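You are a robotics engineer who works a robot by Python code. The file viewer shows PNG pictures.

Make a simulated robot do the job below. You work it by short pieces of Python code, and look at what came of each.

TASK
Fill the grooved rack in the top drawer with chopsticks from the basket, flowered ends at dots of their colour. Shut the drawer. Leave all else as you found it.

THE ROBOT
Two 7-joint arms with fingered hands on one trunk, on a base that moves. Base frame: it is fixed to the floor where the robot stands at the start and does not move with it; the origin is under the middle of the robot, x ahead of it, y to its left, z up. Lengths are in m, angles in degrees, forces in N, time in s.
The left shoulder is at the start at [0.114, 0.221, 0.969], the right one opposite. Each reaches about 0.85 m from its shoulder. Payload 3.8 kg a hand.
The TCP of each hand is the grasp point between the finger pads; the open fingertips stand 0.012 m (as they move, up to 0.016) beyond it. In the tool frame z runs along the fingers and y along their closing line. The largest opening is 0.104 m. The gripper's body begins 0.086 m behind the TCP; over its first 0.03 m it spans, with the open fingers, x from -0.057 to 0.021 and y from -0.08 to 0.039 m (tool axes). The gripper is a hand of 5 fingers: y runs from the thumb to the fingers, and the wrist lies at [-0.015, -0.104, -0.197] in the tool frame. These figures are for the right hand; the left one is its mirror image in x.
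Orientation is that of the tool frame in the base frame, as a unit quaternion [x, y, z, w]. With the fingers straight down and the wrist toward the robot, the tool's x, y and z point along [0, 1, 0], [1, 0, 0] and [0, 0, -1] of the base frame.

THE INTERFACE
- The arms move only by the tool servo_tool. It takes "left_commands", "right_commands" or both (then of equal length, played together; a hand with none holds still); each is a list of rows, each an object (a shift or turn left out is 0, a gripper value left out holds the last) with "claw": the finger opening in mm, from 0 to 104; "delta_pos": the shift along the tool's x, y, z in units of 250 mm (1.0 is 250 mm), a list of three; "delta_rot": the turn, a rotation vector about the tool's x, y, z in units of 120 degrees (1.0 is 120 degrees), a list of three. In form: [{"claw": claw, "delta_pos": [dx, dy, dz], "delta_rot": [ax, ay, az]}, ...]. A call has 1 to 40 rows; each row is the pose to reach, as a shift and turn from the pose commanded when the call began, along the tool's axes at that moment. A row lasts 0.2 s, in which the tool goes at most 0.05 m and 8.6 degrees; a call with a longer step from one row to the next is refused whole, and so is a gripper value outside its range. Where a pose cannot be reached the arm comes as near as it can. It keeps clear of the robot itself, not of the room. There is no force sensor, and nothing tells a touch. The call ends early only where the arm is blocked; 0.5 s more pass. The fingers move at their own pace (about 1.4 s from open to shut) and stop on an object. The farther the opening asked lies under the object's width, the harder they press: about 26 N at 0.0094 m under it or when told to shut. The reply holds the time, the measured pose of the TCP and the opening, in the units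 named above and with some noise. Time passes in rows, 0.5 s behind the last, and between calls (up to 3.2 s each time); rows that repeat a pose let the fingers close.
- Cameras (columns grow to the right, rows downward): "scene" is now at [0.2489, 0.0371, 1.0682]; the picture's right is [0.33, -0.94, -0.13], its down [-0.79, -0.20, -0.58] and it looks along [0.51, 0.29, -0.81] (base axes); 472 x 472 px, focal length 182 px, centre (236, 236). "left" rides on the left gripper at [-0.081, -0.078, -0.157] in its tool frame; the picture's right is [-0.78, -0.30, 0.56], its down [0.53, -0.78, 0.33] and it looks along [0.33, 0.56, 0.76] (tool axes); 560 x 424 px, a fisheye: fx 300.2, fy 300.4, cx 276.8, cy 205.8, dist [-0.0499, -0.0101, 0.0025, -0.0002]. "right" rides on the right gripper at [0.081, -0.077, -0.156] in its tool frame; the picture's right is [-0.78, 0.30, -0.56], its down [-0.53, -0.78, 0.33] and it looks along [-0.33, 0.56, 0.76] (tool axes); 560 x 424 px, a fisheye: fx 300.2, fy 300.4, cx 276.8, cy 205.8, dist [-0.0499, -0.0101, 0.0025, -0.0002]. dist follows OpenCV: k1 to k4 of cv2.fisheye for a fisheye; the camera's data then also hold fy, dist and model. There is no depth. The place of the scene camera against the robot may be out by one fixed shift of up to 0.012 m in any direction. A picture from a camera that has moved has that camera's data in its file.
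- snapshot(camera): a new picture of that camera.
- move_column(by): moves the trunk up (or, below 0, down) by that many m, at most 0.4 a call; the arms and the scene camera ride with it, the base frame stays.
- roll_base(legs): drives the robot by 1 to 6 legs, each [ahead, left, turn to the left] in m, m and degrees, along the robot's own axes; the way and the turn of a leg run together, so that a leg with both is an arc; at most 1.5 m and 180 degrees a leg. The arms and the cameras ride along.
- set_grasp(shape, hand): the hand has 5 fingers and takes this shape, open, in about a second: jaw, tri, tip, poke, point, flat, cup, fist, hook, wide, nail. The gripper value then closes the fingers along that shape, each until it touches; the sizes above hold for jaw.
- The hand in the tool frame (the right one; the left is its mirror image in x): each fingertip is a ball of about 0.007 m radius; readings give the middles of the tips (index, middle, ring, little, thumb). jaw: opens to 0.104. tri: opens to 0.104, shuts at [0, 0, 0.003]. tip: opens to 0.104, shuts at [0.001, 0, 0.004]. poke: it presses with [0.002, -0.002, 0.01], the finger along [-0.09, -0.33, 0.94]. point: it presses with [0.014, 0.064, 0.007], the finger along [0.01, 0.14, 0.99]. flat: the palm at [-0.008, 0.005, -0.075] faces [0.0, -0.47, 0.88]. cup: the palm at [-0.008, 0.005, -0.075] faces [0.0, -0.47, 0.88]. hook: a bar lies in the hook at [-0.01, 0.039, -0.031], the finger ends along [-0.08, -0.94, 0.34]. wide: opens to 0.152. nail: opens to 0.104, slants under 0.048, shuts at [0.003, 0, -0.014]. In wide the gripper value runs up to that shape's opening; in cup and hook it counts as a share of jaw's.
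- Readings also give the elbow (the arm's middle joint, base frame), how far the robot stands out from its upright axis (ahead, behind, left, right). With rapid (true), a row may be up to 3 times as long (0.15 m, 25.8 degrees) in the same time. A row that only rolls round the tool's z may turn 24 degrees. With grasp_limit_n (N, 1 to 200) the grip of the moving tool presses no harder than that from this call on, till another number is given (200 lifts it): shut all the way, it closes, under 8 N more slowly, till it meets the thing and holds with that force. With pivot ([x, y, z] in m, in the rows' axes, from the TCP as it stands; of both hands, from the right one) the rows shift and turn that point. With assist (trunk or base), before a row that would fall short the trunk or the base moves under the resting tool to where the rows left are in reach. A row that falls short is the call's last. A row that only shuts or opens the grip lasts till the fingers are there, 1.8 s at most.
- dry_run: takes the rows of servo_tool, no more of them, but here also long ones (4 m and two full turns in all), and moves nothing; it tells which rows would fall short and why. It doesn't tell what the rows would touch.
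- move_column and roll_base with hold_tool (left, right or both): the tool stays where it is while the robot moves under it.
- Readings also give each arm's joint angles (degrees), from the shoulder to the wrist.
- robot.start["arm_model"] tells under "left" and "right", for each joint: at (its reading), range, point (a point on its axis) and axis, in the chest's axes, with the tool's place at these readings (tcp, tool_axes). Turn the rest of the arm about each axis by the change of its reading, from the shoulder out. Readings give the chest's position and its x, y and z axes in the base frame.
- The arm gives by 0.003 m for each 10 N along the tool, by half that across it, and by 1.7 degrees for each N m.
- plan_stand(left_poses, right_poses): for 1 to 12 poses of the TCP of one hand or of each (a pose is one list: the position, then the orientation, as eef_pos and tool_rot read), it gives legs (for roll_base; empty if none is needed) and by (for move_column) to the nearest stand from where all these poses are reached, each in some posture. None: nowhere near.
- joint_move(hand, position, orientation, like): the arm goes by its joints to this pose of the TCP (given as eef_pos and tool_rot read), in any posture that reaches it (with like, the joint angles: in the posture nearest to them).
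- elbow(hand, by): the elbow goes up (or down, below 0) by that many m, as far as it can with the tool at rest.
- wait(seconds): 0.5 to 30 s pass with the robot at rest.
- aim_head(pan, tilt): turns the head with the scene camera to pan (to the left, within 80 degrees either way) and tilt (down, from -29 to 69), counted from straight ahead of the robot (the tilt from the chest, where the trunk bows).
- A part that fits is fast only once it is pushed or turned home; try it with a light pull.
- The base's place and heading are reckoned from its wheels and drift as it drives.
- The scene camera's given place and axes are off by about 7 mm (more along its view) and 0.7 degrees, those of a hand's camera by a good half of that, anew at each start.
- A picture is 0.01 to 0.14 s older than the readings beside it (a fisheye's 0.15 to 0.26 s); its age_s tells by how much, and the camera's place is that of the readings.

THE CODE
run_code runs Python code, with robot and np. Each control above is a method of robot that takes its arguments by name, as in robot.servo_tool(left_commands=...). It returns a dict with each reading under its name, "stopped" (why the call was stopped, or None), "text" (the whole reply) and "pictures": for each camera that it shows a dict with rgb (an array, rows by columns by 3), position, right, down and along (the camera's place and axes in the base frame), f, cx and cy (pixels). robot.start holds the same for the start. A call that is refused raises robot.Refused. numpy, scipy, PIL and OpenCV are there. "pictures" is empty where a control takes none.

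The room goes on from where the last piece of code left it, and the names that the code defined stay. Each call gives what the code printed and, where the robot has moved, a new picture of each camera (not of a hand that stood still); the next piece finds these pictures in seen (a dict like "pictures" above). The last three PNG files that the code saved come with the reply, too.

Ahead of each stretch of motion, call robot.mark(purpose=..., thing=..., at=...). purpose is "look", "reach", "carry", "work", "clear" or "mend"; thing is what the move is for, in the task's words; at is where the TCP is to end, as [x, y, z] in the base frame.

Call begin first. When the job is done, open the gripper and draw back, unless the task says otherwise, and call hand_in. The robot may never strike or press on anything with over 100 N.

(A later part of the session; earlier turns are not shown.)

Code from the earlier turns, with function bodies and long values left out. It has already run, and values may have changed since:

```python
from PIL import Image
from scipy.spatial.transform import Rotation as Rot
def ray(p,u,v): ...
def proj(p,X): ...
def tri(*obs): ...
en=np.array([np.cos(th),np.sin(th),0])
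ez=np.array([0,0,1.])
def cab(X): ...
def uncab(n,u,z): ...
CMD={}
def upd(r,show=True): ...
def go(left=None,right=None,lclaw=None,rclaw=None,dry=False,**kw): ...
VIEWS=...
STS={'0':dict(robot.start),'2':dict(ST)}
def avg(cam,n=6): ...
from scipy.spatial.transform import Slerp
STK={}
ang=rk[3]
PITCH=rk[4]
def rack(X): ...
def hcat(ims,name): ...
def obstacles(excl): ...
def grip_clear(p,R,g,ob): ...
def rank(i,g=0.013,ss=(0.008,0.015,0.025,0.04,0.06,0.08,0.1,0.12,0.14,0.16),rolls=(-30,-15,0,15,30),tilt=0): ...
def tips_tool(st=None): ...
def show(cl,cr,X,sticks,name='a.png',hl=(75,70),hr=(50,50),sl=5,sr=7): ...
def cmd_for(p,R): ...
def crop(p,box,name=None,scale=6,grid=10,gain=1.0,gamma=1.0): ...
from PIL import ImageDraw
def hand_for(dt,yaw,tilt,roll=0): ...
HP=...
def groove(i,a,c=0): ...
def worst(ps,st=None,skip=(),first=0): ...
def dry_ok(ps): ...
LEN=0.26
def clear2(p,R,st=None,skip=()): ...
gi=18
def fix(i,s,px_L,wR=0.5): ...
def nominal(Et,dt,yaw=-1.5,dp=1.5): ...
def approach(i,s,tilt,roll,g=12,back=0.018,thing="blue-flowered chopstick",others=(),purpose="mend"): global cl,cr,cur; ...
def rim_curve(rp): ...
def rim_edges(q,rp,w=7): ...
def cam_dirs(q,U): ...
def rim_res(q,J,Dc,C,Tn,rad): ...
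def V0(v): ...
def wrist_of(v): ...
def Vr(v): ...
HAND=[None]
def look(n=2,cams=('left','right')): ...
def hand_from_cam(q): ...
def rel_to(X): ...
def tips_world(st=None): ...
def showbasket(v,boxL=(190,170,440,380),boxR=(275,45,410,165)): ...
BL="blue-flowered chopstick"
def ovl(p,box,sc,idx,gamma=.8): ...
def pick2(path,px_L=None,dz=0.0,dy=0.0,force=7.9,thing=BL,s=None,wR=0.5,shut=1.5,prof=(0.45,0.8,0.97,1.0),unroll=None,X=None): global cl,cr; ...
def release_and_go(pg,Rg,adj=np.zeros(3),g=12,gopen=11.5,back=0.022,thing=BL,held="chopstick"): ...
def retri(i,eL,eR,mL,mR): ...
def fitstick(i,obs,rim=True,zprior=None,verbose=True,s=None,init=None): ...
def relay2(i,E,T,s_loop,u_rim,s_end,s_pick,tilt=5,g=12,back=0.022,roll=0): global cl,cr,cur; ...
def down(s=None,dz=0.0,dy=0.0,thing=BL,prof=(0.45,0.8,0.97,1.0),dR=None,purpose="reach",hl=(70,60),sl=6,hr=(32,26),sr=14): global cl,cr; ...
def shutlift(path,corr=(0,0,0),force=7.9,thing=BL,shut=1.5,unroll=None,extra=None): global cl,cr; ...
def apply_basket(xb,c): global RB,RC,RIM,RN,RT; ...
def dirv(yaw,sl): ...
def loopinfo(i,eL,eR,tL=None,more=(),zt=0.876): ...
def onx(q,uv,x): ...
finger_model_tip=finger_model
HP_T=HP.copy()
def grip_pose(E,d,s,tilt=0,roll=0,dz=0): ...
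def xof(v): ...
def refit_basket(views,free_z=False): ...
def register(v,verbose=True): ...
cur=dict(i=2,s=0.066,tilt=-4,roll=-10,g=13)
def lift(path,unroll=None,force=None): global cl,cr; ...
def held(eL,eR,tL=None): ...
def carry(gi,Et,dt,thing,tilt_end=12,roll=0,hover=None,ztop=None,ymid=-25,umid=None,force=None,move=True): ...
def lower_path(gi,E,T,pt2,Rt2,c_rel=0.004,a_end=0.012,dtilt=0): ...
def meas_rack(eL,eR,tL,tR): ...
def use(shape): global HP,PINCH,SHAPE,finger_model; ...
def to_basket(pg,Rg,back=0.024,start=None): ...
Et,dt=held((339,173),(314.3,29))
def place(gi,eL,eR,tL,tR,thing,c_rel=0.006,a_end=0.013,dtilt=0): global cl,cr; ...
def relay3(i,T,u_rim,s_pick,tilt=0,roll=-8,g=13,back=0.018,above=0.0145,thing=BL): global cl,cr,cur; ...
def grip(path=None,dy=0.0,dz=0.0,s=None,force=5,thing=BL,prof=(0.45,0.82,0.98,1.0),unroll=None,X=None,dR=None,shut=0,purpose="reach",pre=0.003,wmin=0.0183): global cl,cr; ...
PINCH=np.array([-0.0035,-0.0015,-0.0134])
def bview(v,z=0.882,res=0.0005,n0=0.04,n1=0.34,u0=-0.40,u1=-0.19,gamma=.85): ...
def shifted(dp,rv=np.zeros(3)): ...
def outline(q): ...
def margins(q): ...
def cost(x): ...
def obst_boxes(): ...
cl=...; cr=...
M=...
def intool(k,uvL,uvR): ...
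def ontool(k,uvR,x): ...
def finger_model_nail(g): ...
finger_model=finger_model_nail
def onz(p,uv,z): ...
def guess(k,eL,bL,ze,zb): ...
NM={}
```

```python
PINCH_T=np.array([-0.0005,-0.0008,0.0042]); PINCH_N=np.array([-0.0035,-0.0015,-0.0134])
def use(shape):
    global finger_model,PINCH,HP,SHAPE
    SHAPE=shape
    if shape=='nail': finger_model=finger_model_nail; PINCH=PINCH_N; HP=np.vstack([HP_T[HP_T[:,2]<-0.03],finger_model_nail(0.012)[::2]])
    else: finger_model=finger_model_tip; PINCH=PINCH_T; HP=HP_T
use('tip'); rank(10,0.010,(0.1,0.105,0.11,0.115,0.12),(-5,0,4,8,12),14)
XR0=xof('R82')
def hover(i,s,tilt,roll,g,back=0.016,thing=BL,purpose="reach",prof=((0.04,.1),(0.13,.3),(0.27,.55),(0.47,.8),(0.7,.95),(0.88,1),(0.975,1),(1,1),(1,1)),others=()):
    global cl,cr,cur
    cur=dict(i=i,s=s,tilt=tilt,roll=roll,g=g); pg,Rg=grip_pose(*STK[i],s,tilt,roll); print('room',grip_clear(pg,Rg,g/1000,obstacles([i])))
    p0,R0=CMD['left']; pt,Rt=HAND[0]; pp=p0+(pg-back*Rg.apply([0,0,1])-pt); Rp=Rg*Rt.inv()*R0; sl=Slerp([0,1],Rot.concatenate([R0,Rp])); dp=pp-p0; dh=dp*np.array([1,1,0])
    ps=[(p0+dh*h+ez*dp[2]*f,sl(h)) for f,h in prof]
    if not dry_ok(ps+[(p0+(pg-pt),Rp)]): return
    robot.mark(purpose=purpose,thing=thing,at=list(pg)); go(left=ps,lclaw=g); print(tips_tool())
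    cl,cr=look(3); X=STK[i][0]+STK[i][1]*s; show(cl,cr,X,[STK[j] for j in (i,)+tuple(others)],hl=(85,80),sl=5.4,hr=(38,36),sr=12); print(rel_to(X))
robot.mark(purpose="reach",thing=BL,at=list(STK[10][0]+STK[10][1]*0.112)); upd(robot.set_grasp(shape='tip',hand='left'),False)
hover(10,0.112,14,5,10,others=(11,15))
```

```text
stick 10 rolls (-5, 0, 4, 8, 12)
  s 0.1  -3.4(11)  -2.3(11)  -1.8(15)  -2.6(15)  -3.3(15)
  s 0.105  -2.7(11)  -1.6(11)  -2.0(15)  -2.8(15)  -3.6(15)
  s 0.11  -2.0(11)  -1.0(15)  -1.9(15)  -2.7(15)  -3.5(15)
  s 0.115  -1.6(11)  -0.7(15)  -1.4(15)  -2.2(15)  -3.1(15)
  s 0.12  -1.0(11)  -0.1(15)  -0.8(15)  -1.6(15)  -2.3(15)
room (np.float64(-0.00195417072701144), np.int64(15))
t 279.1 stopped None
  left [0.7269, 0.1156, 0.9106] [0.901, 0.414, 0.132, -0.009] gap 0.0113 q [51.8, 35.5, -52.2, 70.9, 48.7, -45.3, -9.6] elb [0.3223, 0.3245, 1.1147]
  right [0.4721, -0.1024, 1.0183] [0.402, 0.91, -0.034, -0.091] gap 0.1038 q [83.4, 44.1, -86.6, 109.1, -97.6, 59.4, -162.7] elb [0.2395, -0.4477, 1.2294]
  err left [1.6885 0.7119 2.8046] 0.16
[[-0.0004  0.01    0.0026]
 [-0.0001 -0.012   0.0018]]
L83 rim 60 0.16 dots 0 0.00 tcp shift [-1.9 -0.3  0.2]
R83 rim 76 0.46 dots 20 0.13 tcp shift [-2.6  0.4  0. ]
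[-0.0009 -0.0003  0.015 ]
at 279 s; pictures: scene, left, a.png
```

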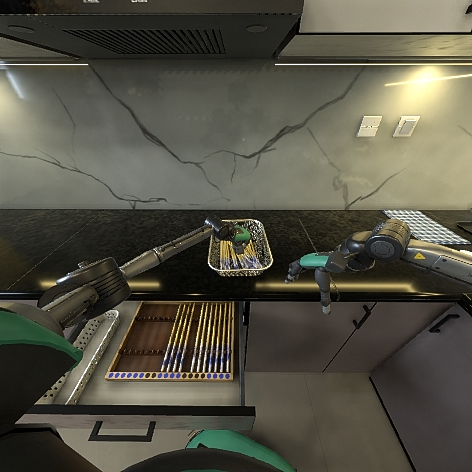

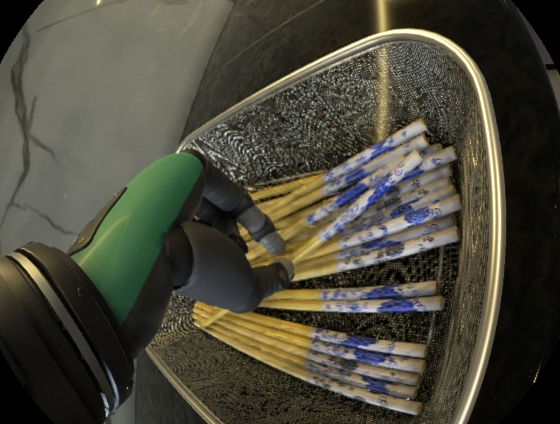

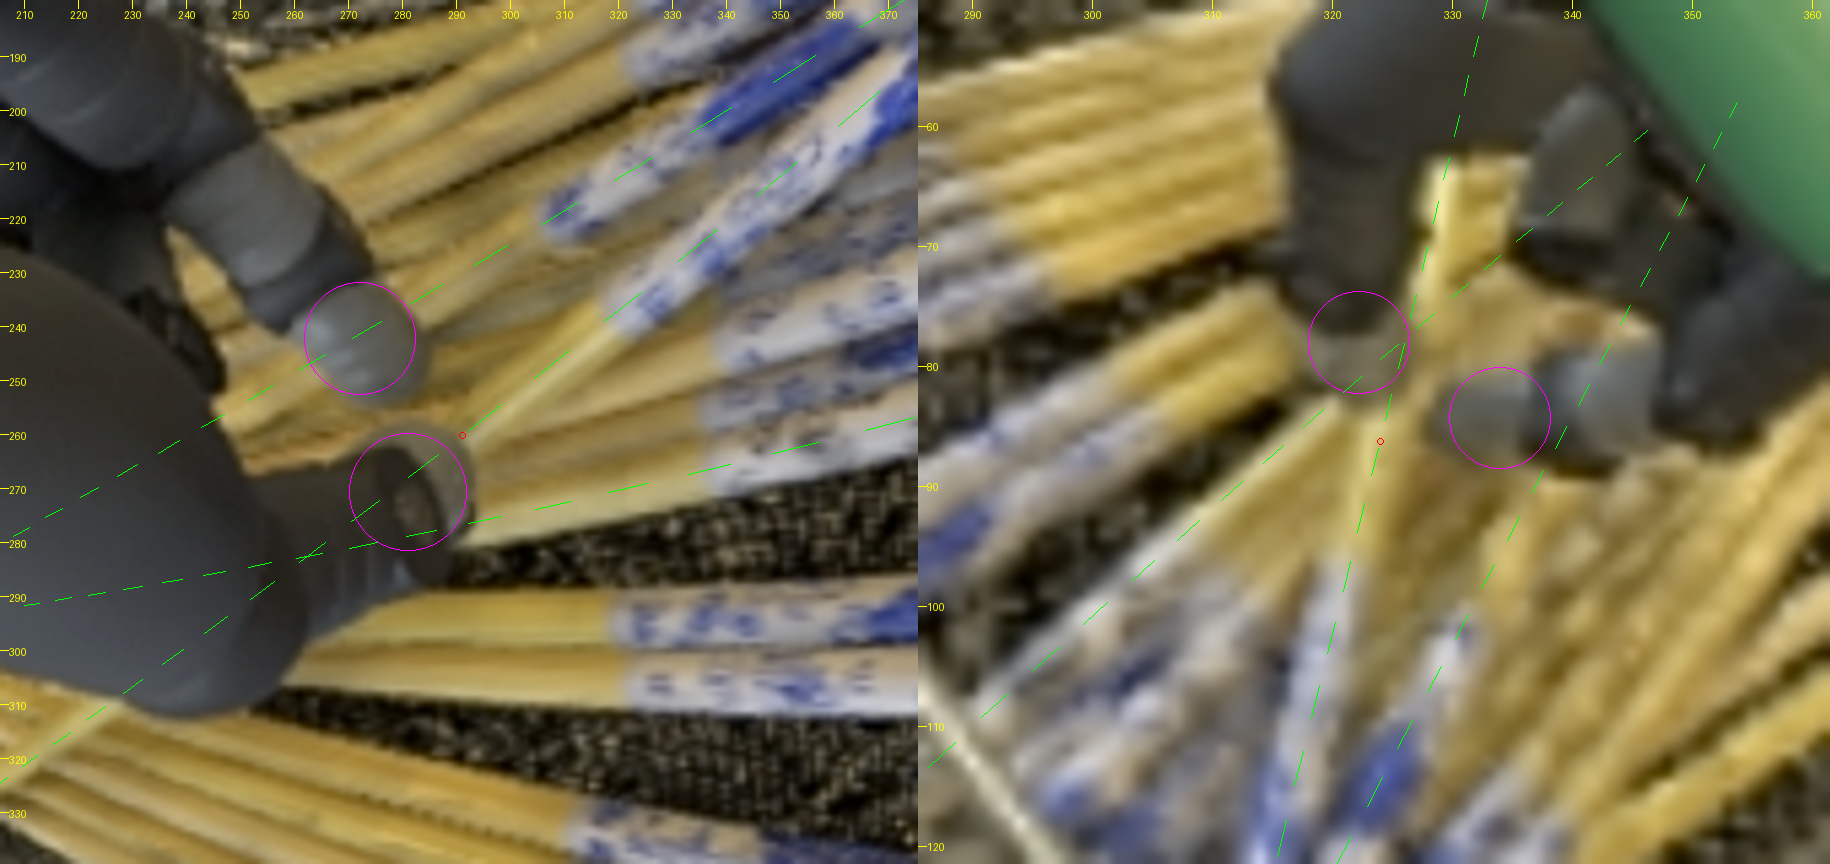

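```python
FLUP=[(0,0,4,4),(0,0,11,11),(0,0,21,21),(-1,1,35,35),(-3,2,52,52),(-7,4,69,69),(-12,7,83,83),(-15,9,90,90)]
cur['roll']=1
grip(FLUP,s=0.114,dy=-0.0005,dz=0.0003,force=5.5,shut=1.5,dR=Rot.from_rotvec(STK[10][1]*np.radians(4)),wmin=0.0155,unroll=0)
```

```text
rel [ 0.001  -0.0008  0.0159]
rest [ 1.8 -0.6  1.8]
t 281.9 stopped None
  left [0.729, 0.1186, 0.8963] [0.904, 0.409, 0.118, -0.038] gap 0.0019 q [53.8, 32.6, -53.4, 65.2, 50.1, -47.2, -13.0] elb [0.3304, 0.3115, 1.119]
  right [0.4721, -0.1024, 1.0183] [0.402, 0.91, -0.034, -0.091] gap 0.1038 q [83.4, 44.1, -86.6, 109.1, -97.5, 59.4, -162.7] elb [0.2395, -0.4477, 1.2294]
  err left [0.4453 0.5209 2.5092] 0.4
short by [1.  1.3 1.2] tips [[-0.0008  0.01    0.0041]
 [-0.0003 -0.0063  0.0028]] apart 0.0164
t 284.3 stopped None
  left [0.7126, 0.1245, 0.9866] [0.904, 0.409, 0.118, -0.038] gap 0.0021 q [57.1, 39.2, -50.0, 79.1, 51.6, -59.2, -8.4] elb [0.3307, 0.3429, 1.1408]
  right [0.4722, -0.1025, 1.0182] [0.402, 0.91, -0.034, -0.091] gap 0.1038 q [83.4, 44.1, -86.6, 109.1, -97.5, 59.4, -162.7] elb [0.2395, -0.4477, 1.2294]
  err left [0.5887 0.7362 2.8092] 0.4
[[-0.0008  0.01    0.0041]
 [ 0.     -0.0077  0.003 ]]
L84 rim 86 0.20 dots 0 0.00 tcp shift [-1.9  1.  -0.8]
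R84 rim 89 0.25 dots 20 0.11 tcp shift [-2.6  0.4  0.1]
at 284 s; pictures: scene, left, a.png
```

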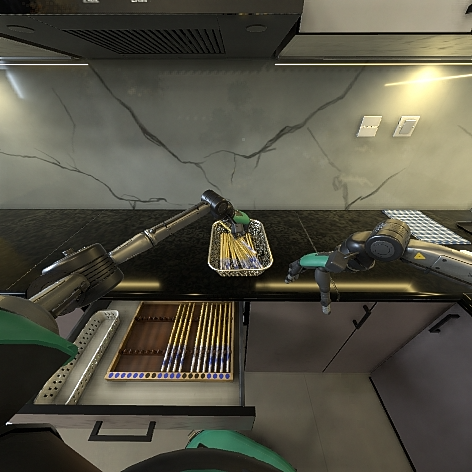

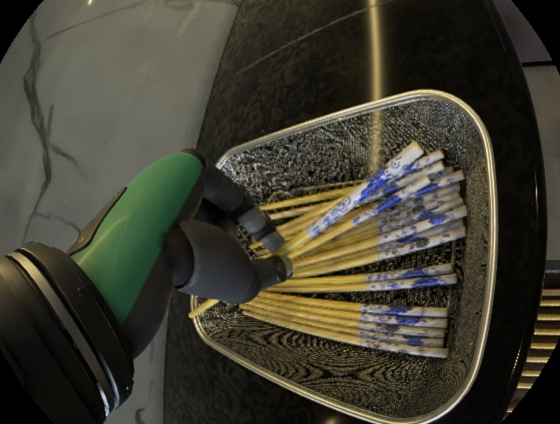

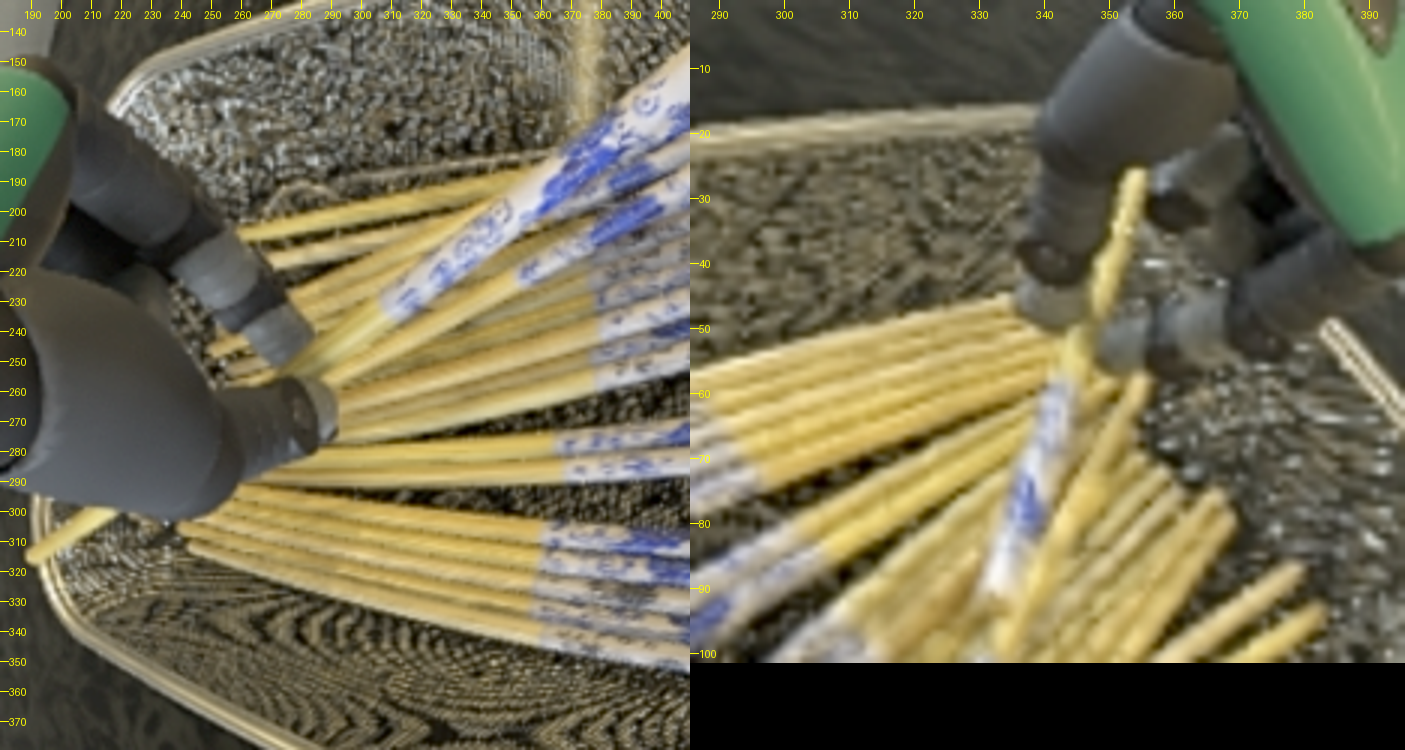

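```python
def carry_path(gi,Et,dt,tilt_end=10,hover=0.065,roll=0,ymid=-25,ztop=1.025,umid=None):
    s=(PINCH[0]-Et[0])/dt[0]; pin=Et+dt*s; over=LEN-s; pit=np.degrees(np.arcsin(dt[2])); tm=np.clip(pit-14,3,tilt_end)
    Rf=hand_for(dt,np.degrees(ang)-12,tilt_end,roll); pf=groove(gi,0.0125+s*np.cos(np.radians(pit-tilt_end)),hover)-Rf.apply(pin); cf=cab(pf); c0=cab(CMD['left'][0])
    um=umid if umid is not None else np.clip(cf[1],-0.19,0.0)
    Rm=hand_for(dt,ymid,tm,roll*0.5); dm=Rm.apply(dt); nmid=-0.022-0.024-over*(dm@en); drop=-over*dm[2]-pin[2]*-1
    R2=hand_for(dt,ymid*0.85,tm+3,0); R1=Slerp([0,1],Rot.concatenate([CMD['left'][1],R2]))(0.33)
    w=[(uncab(c0[0]-0.045+(nmid-c0[0])*0.1,c0[1]+(um-c0[1])*0.25,max(ztop-0.006,c0[2])),R1),
       (uncab(nmid+0.025,c0[1]+(um-c0[1])*0.85,ztop-0.012),R2),
       (uncab(nmid,um,0.875+drop),Rm),(uncab(nmid,um+(cf[1]-um)*0.25,0.812+drop),hand_for(dt,ymid*0.7,tm+1,roll*0.7)),
       (uncab(min(nmid+0.025,cf[0]-0.01),um+(cf[1]-um)*0.75,max(cf[2]+0.03,0.762+drop*0.6)),hand_for(dt,ymid*0.15,(tm+1+tilt_end)/2,roll)),(pf,Rf)]
    return [cmd_for(*x) for x in w]
def take(g_i,eL,eR,tL=None,thing=BL,dp=1.5,**kw):
    global cl,cr,gi,Et,dt
    gi=g_i; Et,dt=held(eL,eR,tL); y=np.degrees(np.arctan2(dt[1],dt[0]))
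    if carry(gi,*nominal(Et,dt,yaw=0.5*y-0.5,dp=dp),thing,**kw):
        cl,cr=look(); c=proj(cr,groove(gi,0.13,0.03)); x,y=int(c[0]),int(c[1]); e=proj(cl,HAND[0][0]+HAND[0][1].apply(Et))
        hcat([crop(cl,(165,min(150,int(e[1])-22),max(370,int(e[0])+25),365),None,3.6,10,gamma=.6),crop(cr,(x-70,max(0,y-40),x+70,y+40),None,6.5,10,gamma=.6)],'a.png')
del STK[10]
Et,dt=held((418,146),(332.5,91),(189,316))
for ym in(-20,0,15): carry(5,Et,dt,BL,tilt_end=15,ymid=ym,move=False)
```

```text
end in tool [-0.1092 -0.0064 -0.0265] [0.0004, 0.0004] s 0.1133 yaw 3.9 pitch 15.9 tip [ 0.2785 -0.2076  0.978 ] tip px [189. 316.]
hover 0.035 ztop 1.011 [('s-front', 0.016), ('s-counter', 0.02), ('h-counter', 0.024), ('s-basket', 0.041)]
hover 0.035 ztop 1.011 [('s-front', 0.009), ('s-counter', 0.023), ('h-counter', 0.024), ('s-basket', 0.043)]
hover 0.035 ztop 1.011 [('s-front', 0.013), ('s-counter', 0.02), ('h-counter', 0.024), ('s-basket', 0.044)]
at 284 s; pictures: scene
```

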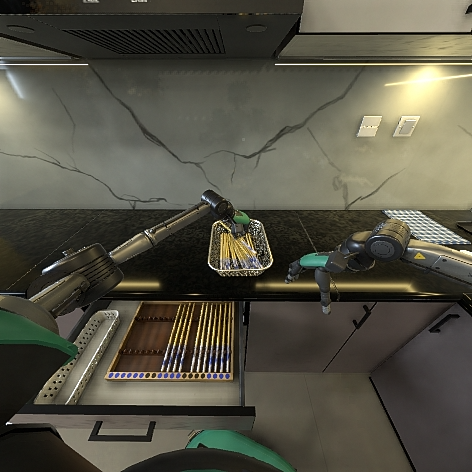

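```python
take(5,(418,146),(332.5,91),(189,316),thing=BL,tilt_end=15,ymid=18,dp=0)
```

```text
end in tool [-0.1092 -0.0064 -0.0265] [0.0004, 0.0004] s 0.1133 yaw 3.9 pitch 15.9 tip [ 0.2785 -0.2076  0.978 ] tip px [189. 316.]
hover 0.035 ztop 1.011 [('s-front', 0.015), ('s-counter', 0.02), ('h-counter', 0.025), ('s-basket', 0.045)]
t 289.7 stopped None
  left [0.418, 0.3837, 0.7298] [0.986, 0.11, 0.127, -0.014] gap 0.0037 q [-18.9, 33.6, 20.8, 81.9, 80.5, -67.9, -110.7] elb [0.0653, 0.3783, 1.0334]
  right [0.4721, -0.1023, 1.0183] [0.402, 0.91, -0.034, -0.091] gap 0.1038 q [83.4, 44.1, -86.5, 109.1, -97.5, 59.4, -162.7] elb [0.2395, -0.4477, 1.2294]
  err left [0.6064 0.8042 0.7283] 0.24
[[-0.0008  0.01    0.0041]
 [-0.0019 -0.007   0.0032]]
L85 rim 0 0.00 dots 18 0.03 tcp shift [-1.7 -0.6  0.8]
R85 rim 105 0.30 dots 20 0.13 tcp shift [-2.6  0.4  0. ]
at 290 s; pictures: scene, left, a.png
```

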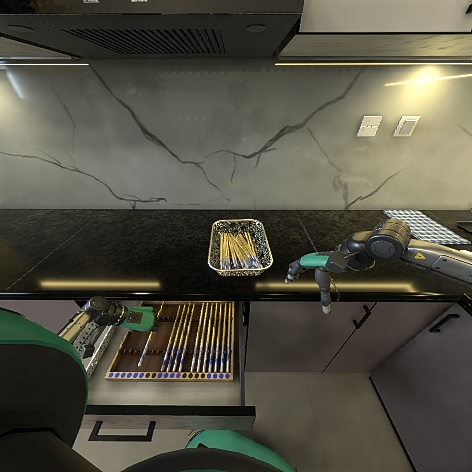

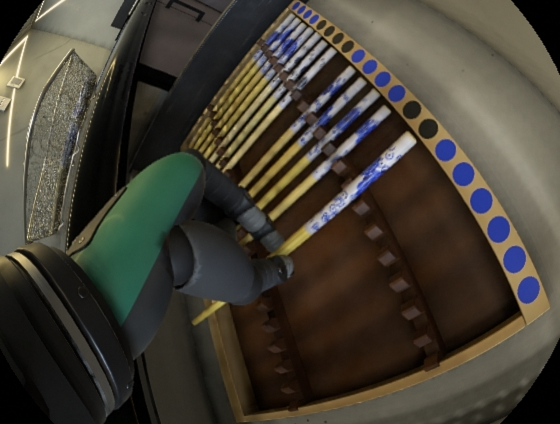

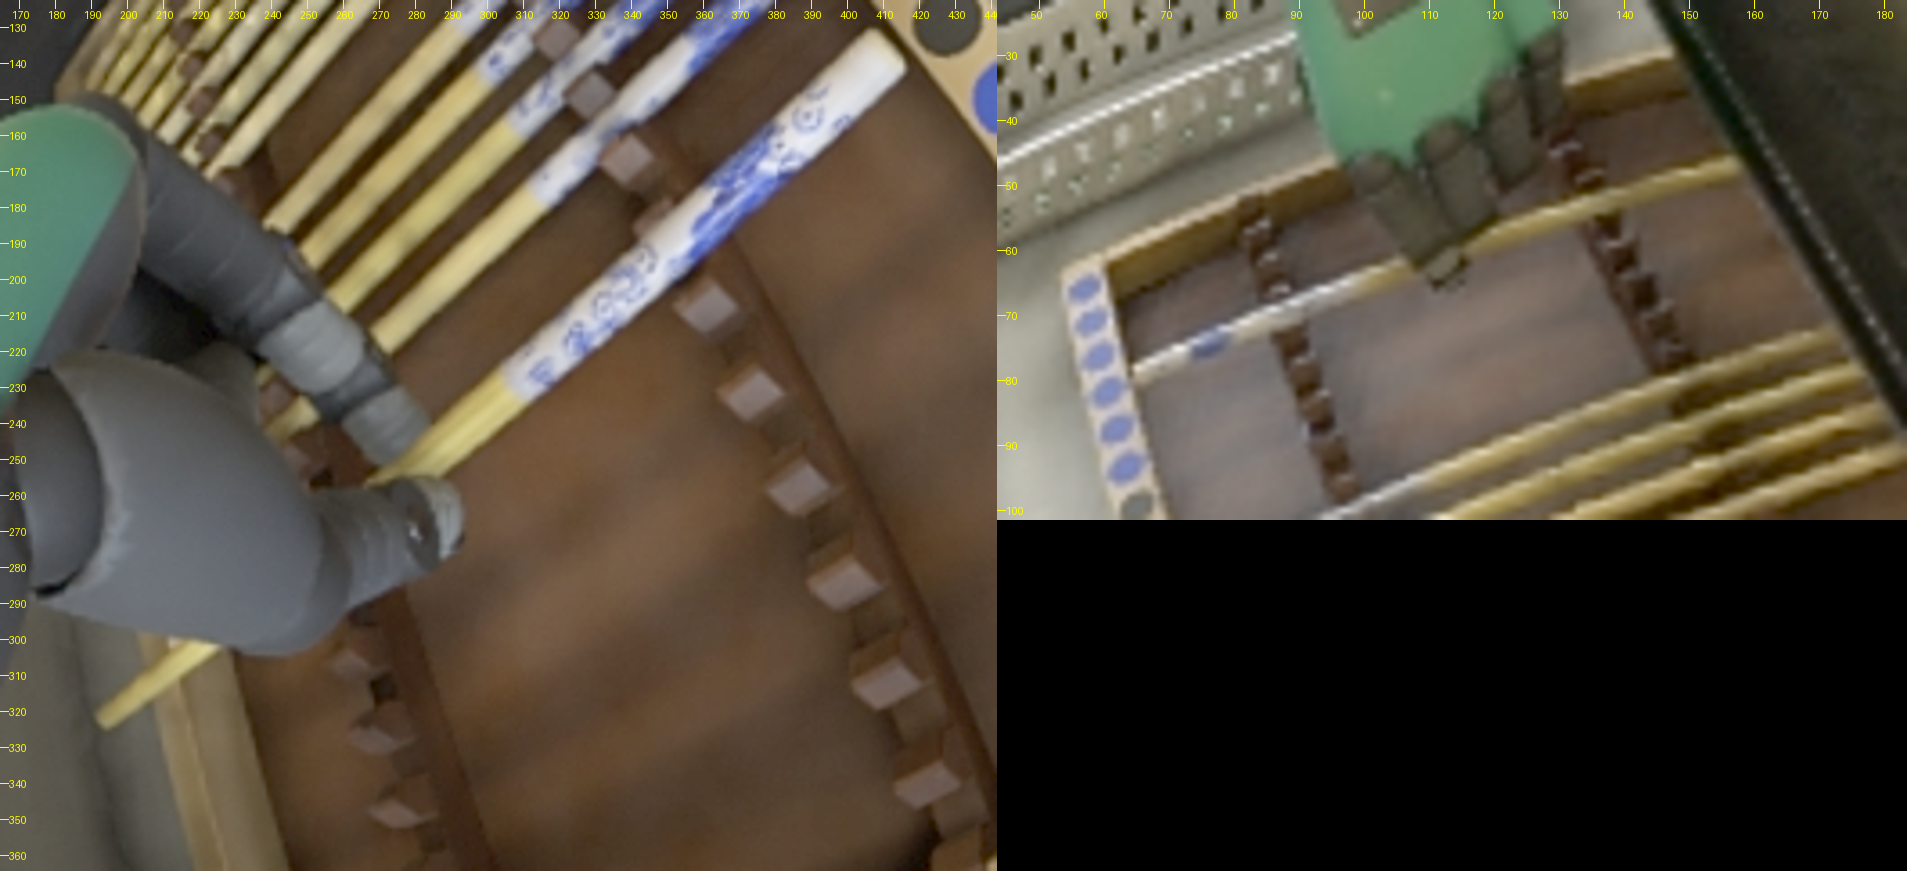

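```python
def meas_rack(eL,eR,tL,tR):
    """tR: any point of the chopstick's far half in the right picture"""
    E,e1=tri((cl,*eL),(cr,*eR)); o,d=ray(cl,*tL); oR,d1=ray(cr,*eR); n=np.cross(d1,ray(cr,*tR)[1]); T=o+d*((oR-o)@n)/(d@n); e,t=rack(E),rack(T)
    print('end',e,e1,'tip',t,'len %.4f'%np.linalg.norm(T-E))
    for a in(0.071,0.196): x=e+(t-e)*(a-e[0])/(t[0]-e[0]); print(' bar',a,'groove %.2f'%(-x[1]/PITCH),'height %.4f'%x[2])
    return (E,T)+tuple(HAND[0])
def place(gi,eL,eR,tL,tR,thing,c_rel=0.006,a_end=0.013,dtilt=0):
    global cl,cr
    E,T,pt2,Rt2=meas_rack(eL,eR,tL,tR)
    ps=lower_path(gi,E,T,pt2,Rt2,c_rel=c_rel,a_end=a_end,dtilt=dtilt); wo=worst(ps); print(wo[:2])
    if wo[0][1]<0.002: print('TOO CLOSE, not moved'); return
    if not dry_ok(ps): return
    robot.mark(purpose="carry",thing=thing,at=list(ps[-1][0]))
    go(left=ps); print(tips_tool()); cl,cr=look()
    c=proj(cr,groove(gi,0.13,0.0)); x,y=int(c[0]),int(c[1]); e=proj(cl,groove(gi,0.012,c_rel))
    hcat([crop(cl,(160,min(150,int(e[1])-28),max(370,int(e[0])+25),365),None,3.6,10,gamma=.6),crop(cr,(x-65,max(0,y-40),x+65,y+40),None,6.5,10,gamma=.6)],'a.png')
place(5,(411.5,136),(64.3,79.3),(193,323),(155,47.5),BL,c_rel=0.004,a_end=0.0118,dtilt=-1.5)
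```

```text
end [ 0.01   -0.0987  0.0407] [0.0003, 0.0003] tip [ 0.2693 -0.0975  0.0301] len 0.2595
 bar 0.071 groove 4.91 height 0.0382
 bar 0.196 groove 4.88 height 0.0331
s 0.1142 dyaw -0.3 shift [ 0.0016 -0.002  -0.032 ] slope 2.3 pin [-0.0005  0.0008  0.0049]
[('h-counter', 0.025), ('h-front', 0.063)]
t 291.4 stopped None
  left [0.4213, 0.3827, 0.6974] [0.987, 0.109, 0.118, -0.013] gap 0.0037 q [-14.0, 32.6, 17.4, 73.8, 79.8, -66.7, -114.5] elb [0.0846, 0.3729, 1.0253]
  right [0.472, -0.1023, 1.0183] [0.402, 0.91, -0.034, -0.091] gap 0.1038 q [83.4, 44.1, -86.5, 109.1, -97.5, 59.4, -162.7] elb [0.2395, -0.4477, 1.2294]
  err left [1.7893 1.3726 0.3562] 0.35
[[-0.0008  0.01    0.0041]
 [-0.0019 -0.007   0.0032]]
L86 rim 0 0.00 dots 15 0.03 tcp shift [0.6 0.6 1.7]
R86 rim 106 0.28 dots 20 0.12 tcp shift [-2.6  0.5  0. ]
at 291 s; pictures: scene, left, a.png
```

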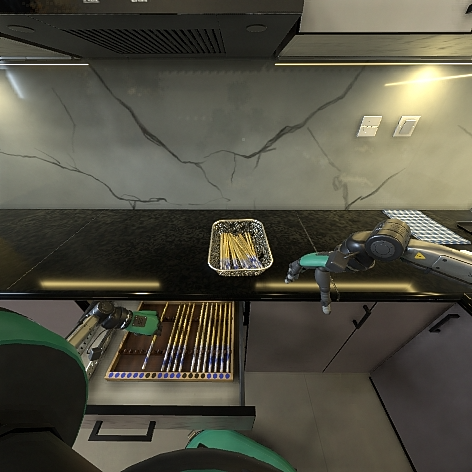

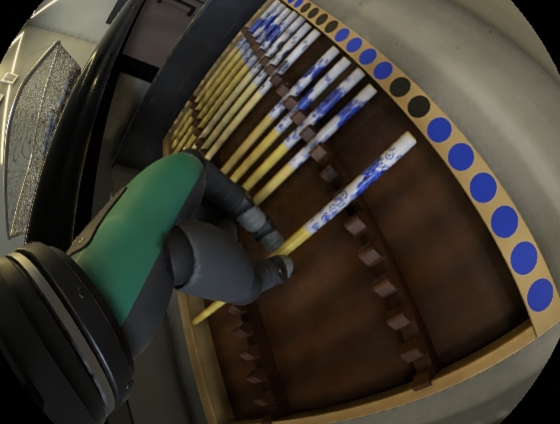

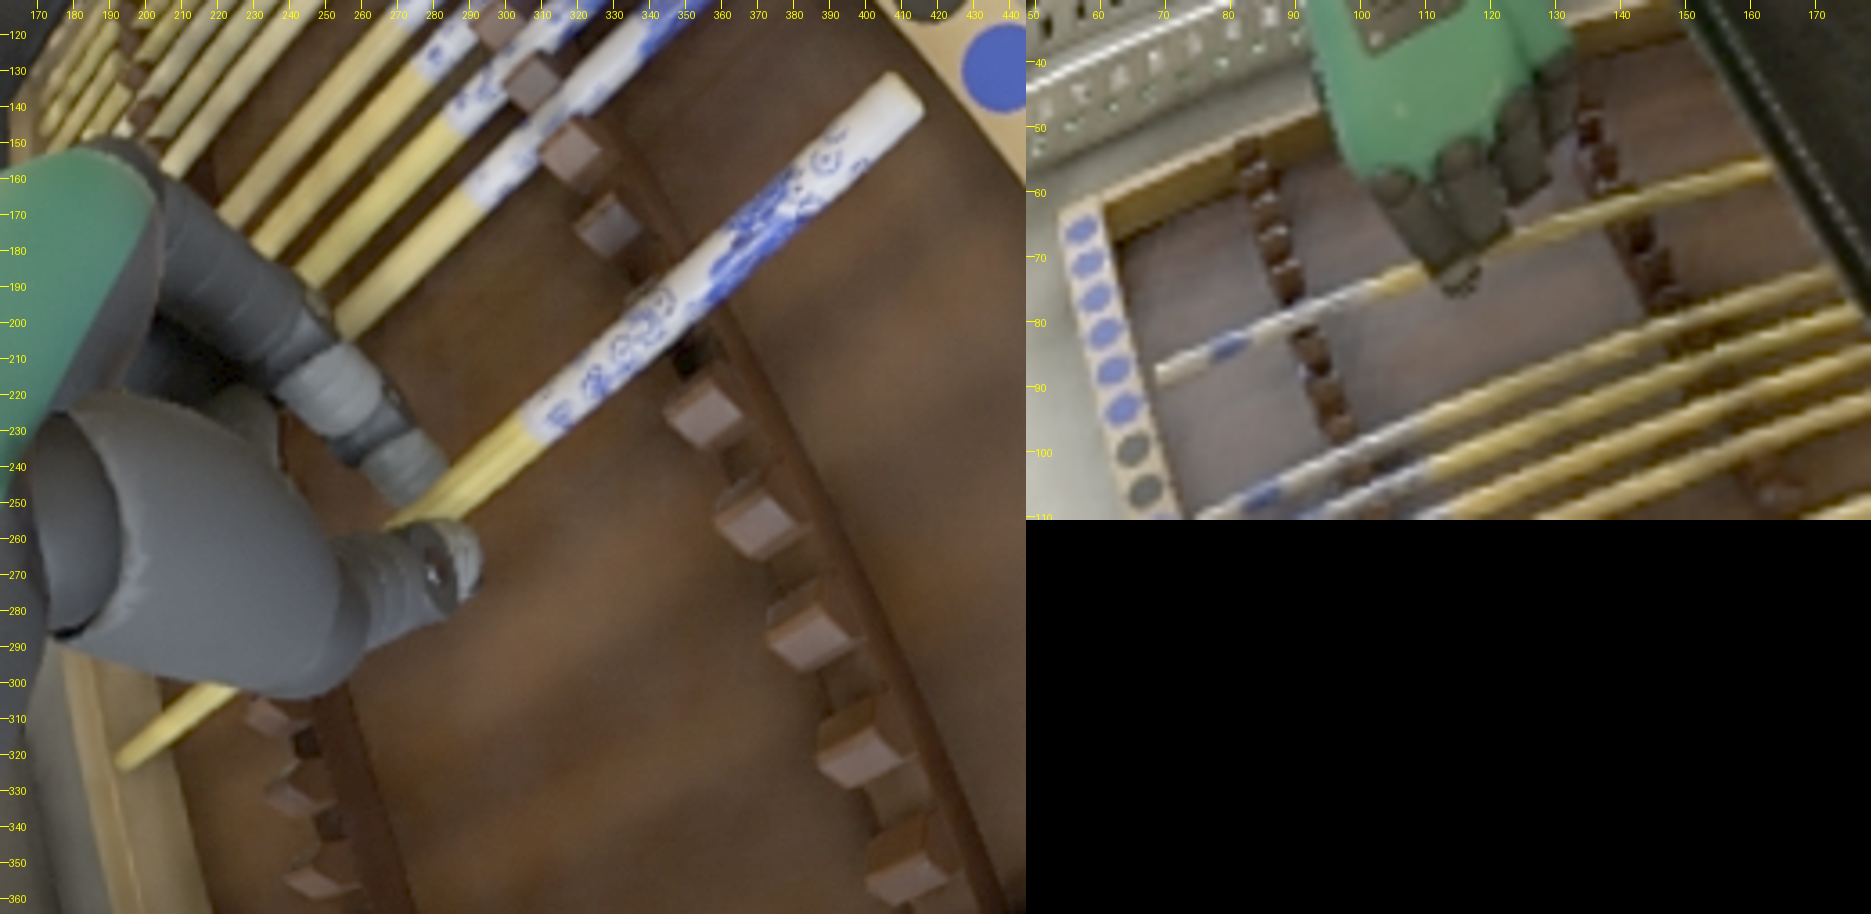

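```python
_=meas_rack((412,135.5),(68.3,88.5),(192.5,323),(160,57))
for v in('L82','L83','L84','L77','L75','L71','L61','R85','R80'): print(v,cab(Vr(v)['position']))
crR=avg('right',6); VIEWS['R86']=('right',crR); cr=register('R86')
hcat([crop(Vr('L83'),(295,110,470,424),None,3.1,10,gamma=.8),crop(Vr('L84'),(345,135,475,365),None,4.2,10,gamma=.8),crop(cr,(255,50,350,150),None,9,10,gamma=1.0)],'b.png')
hcat([bview(v,z=0.878,res=0.00038,n0=0.045,n1=0.2,u0=-0.39,u1=-0.2) for v in('L83','L84','L82')],'c.png')
```

```text
end [ 0.0141 -0.1021  0.0101] [0.0, 0.0] tip [ 0.2765 -0.1016 -0.0048] len 0.2627
 bar 0.071 groove 5.09 height 0.0069
 bar 0.196 groove 5.08 height -0.0002
L82 [ 0.0099 -0.2879  1.1075]
L83 [ 0.0119 -0.2933  1.0354]
L84 [ 0.0056 -0.2851  1.1172]
L77 [-0.0234 -0.1832  1.1085]
L75 [-0.011  -0.2013  1.1199]
L71 [-0.0165 -0.2528  1.1217]
L61 [-0.0686 -0.2244  1.1536]
R85 [-0.2132 -0.4369  1.2016]
R80 [-0.2685 -0.3929  1.1371]
R86 rim 105 0.28 dots 20 0.13 tcp shift [-2.6  0.5  0. ]
at 291 s; pictures: b.png, c.png
```

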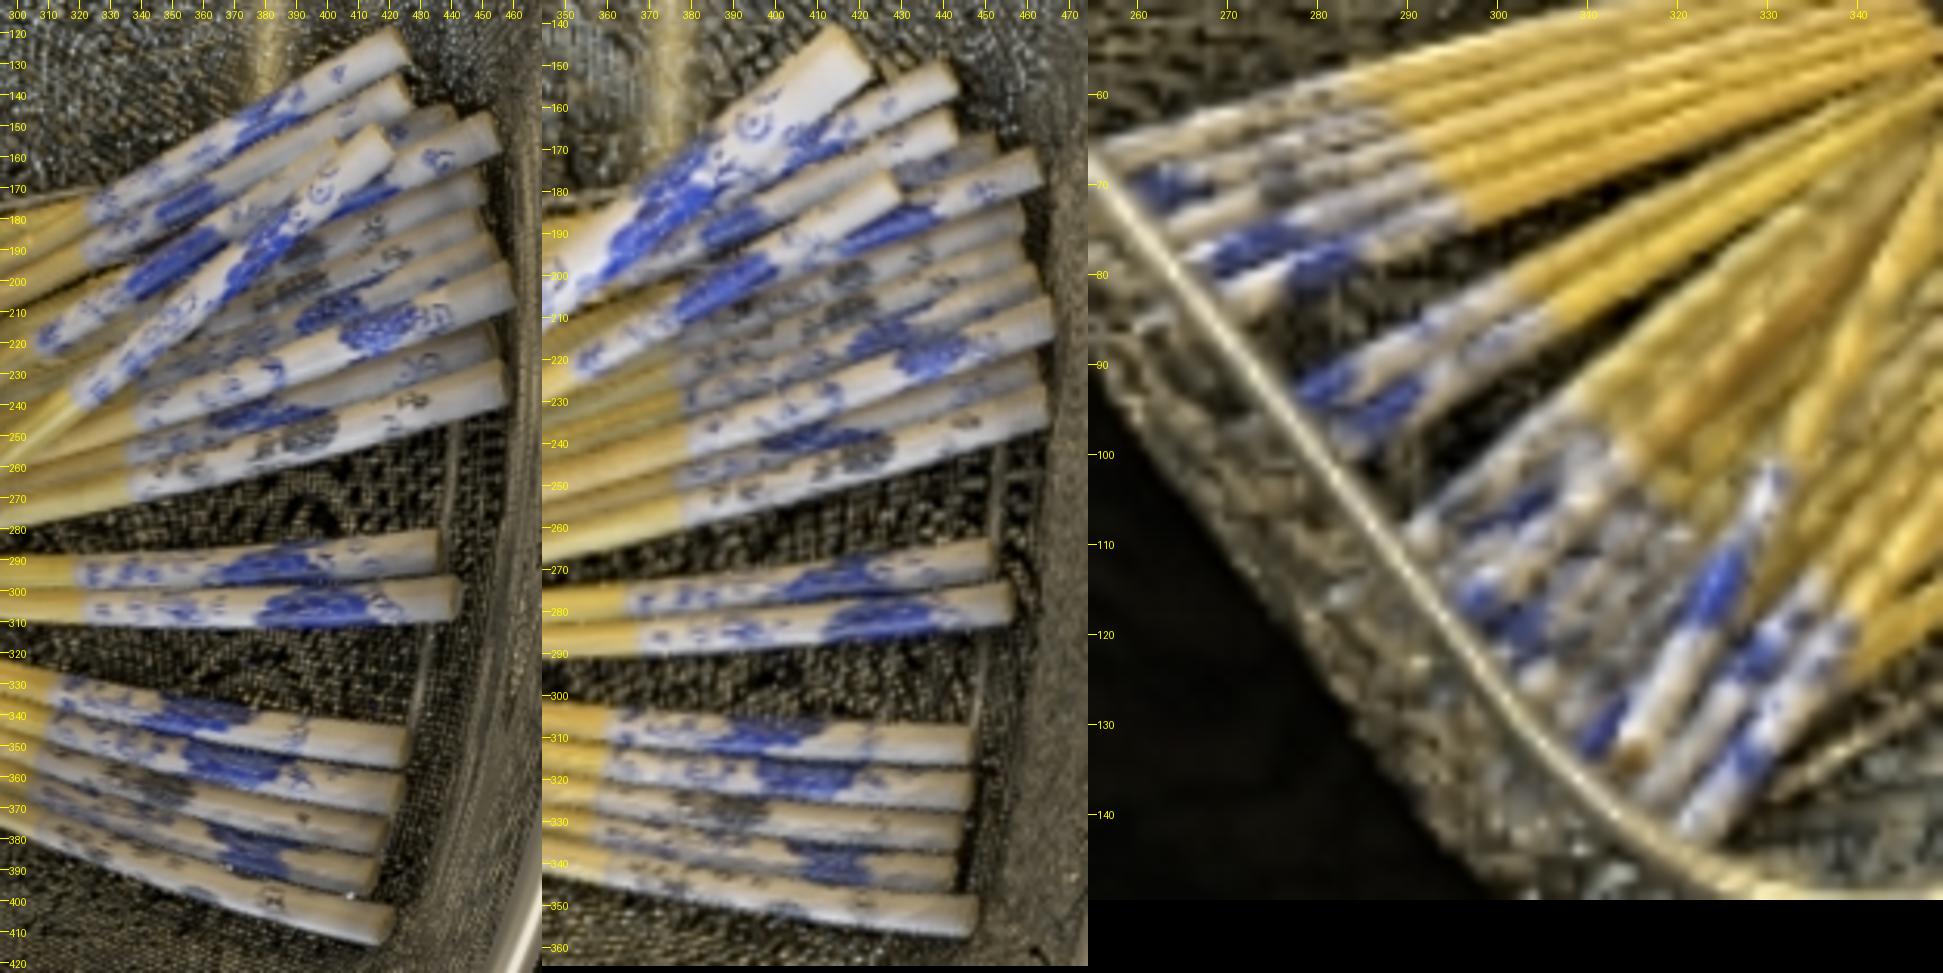

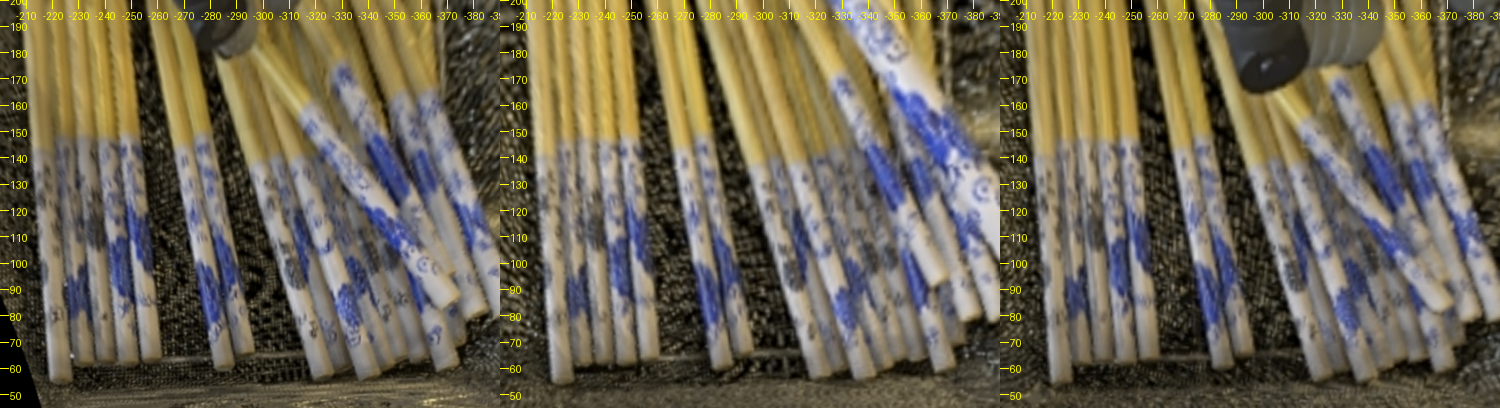

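```python
def vcat(ims,name):
    W=max(i.width for i in ims);H=sum(i.height for i in ims); o=Image.new('RGB',(W,H)); y=0
    for i in ims: o.paste(i,(0,y)); y+=i.height
    o.save(name)
def strip(v,z=0.878,n0=0.048,n1=0.088):
    im=bview(v,z=z,res=0.00011,n0=n0,n1=n1,u0=-0.40,u1=-0.205,gamma=.75); d=ImageDraw.Draw(im)
    for u in np.arange(-0.39,-0.205,0.01): x=(-0.205-u)/0.00011; d.line([x,20,x,im.height],fill=(0,255,0))
    return im
vcat([strip(v) for v in('L83','L84','L77','L79','L75')],'c.png'); print(cab(Vr('L79')['position']))
```

```text
[-0.0557 -0.1711  1.1405]
at 291 s; pictures: c.png
```

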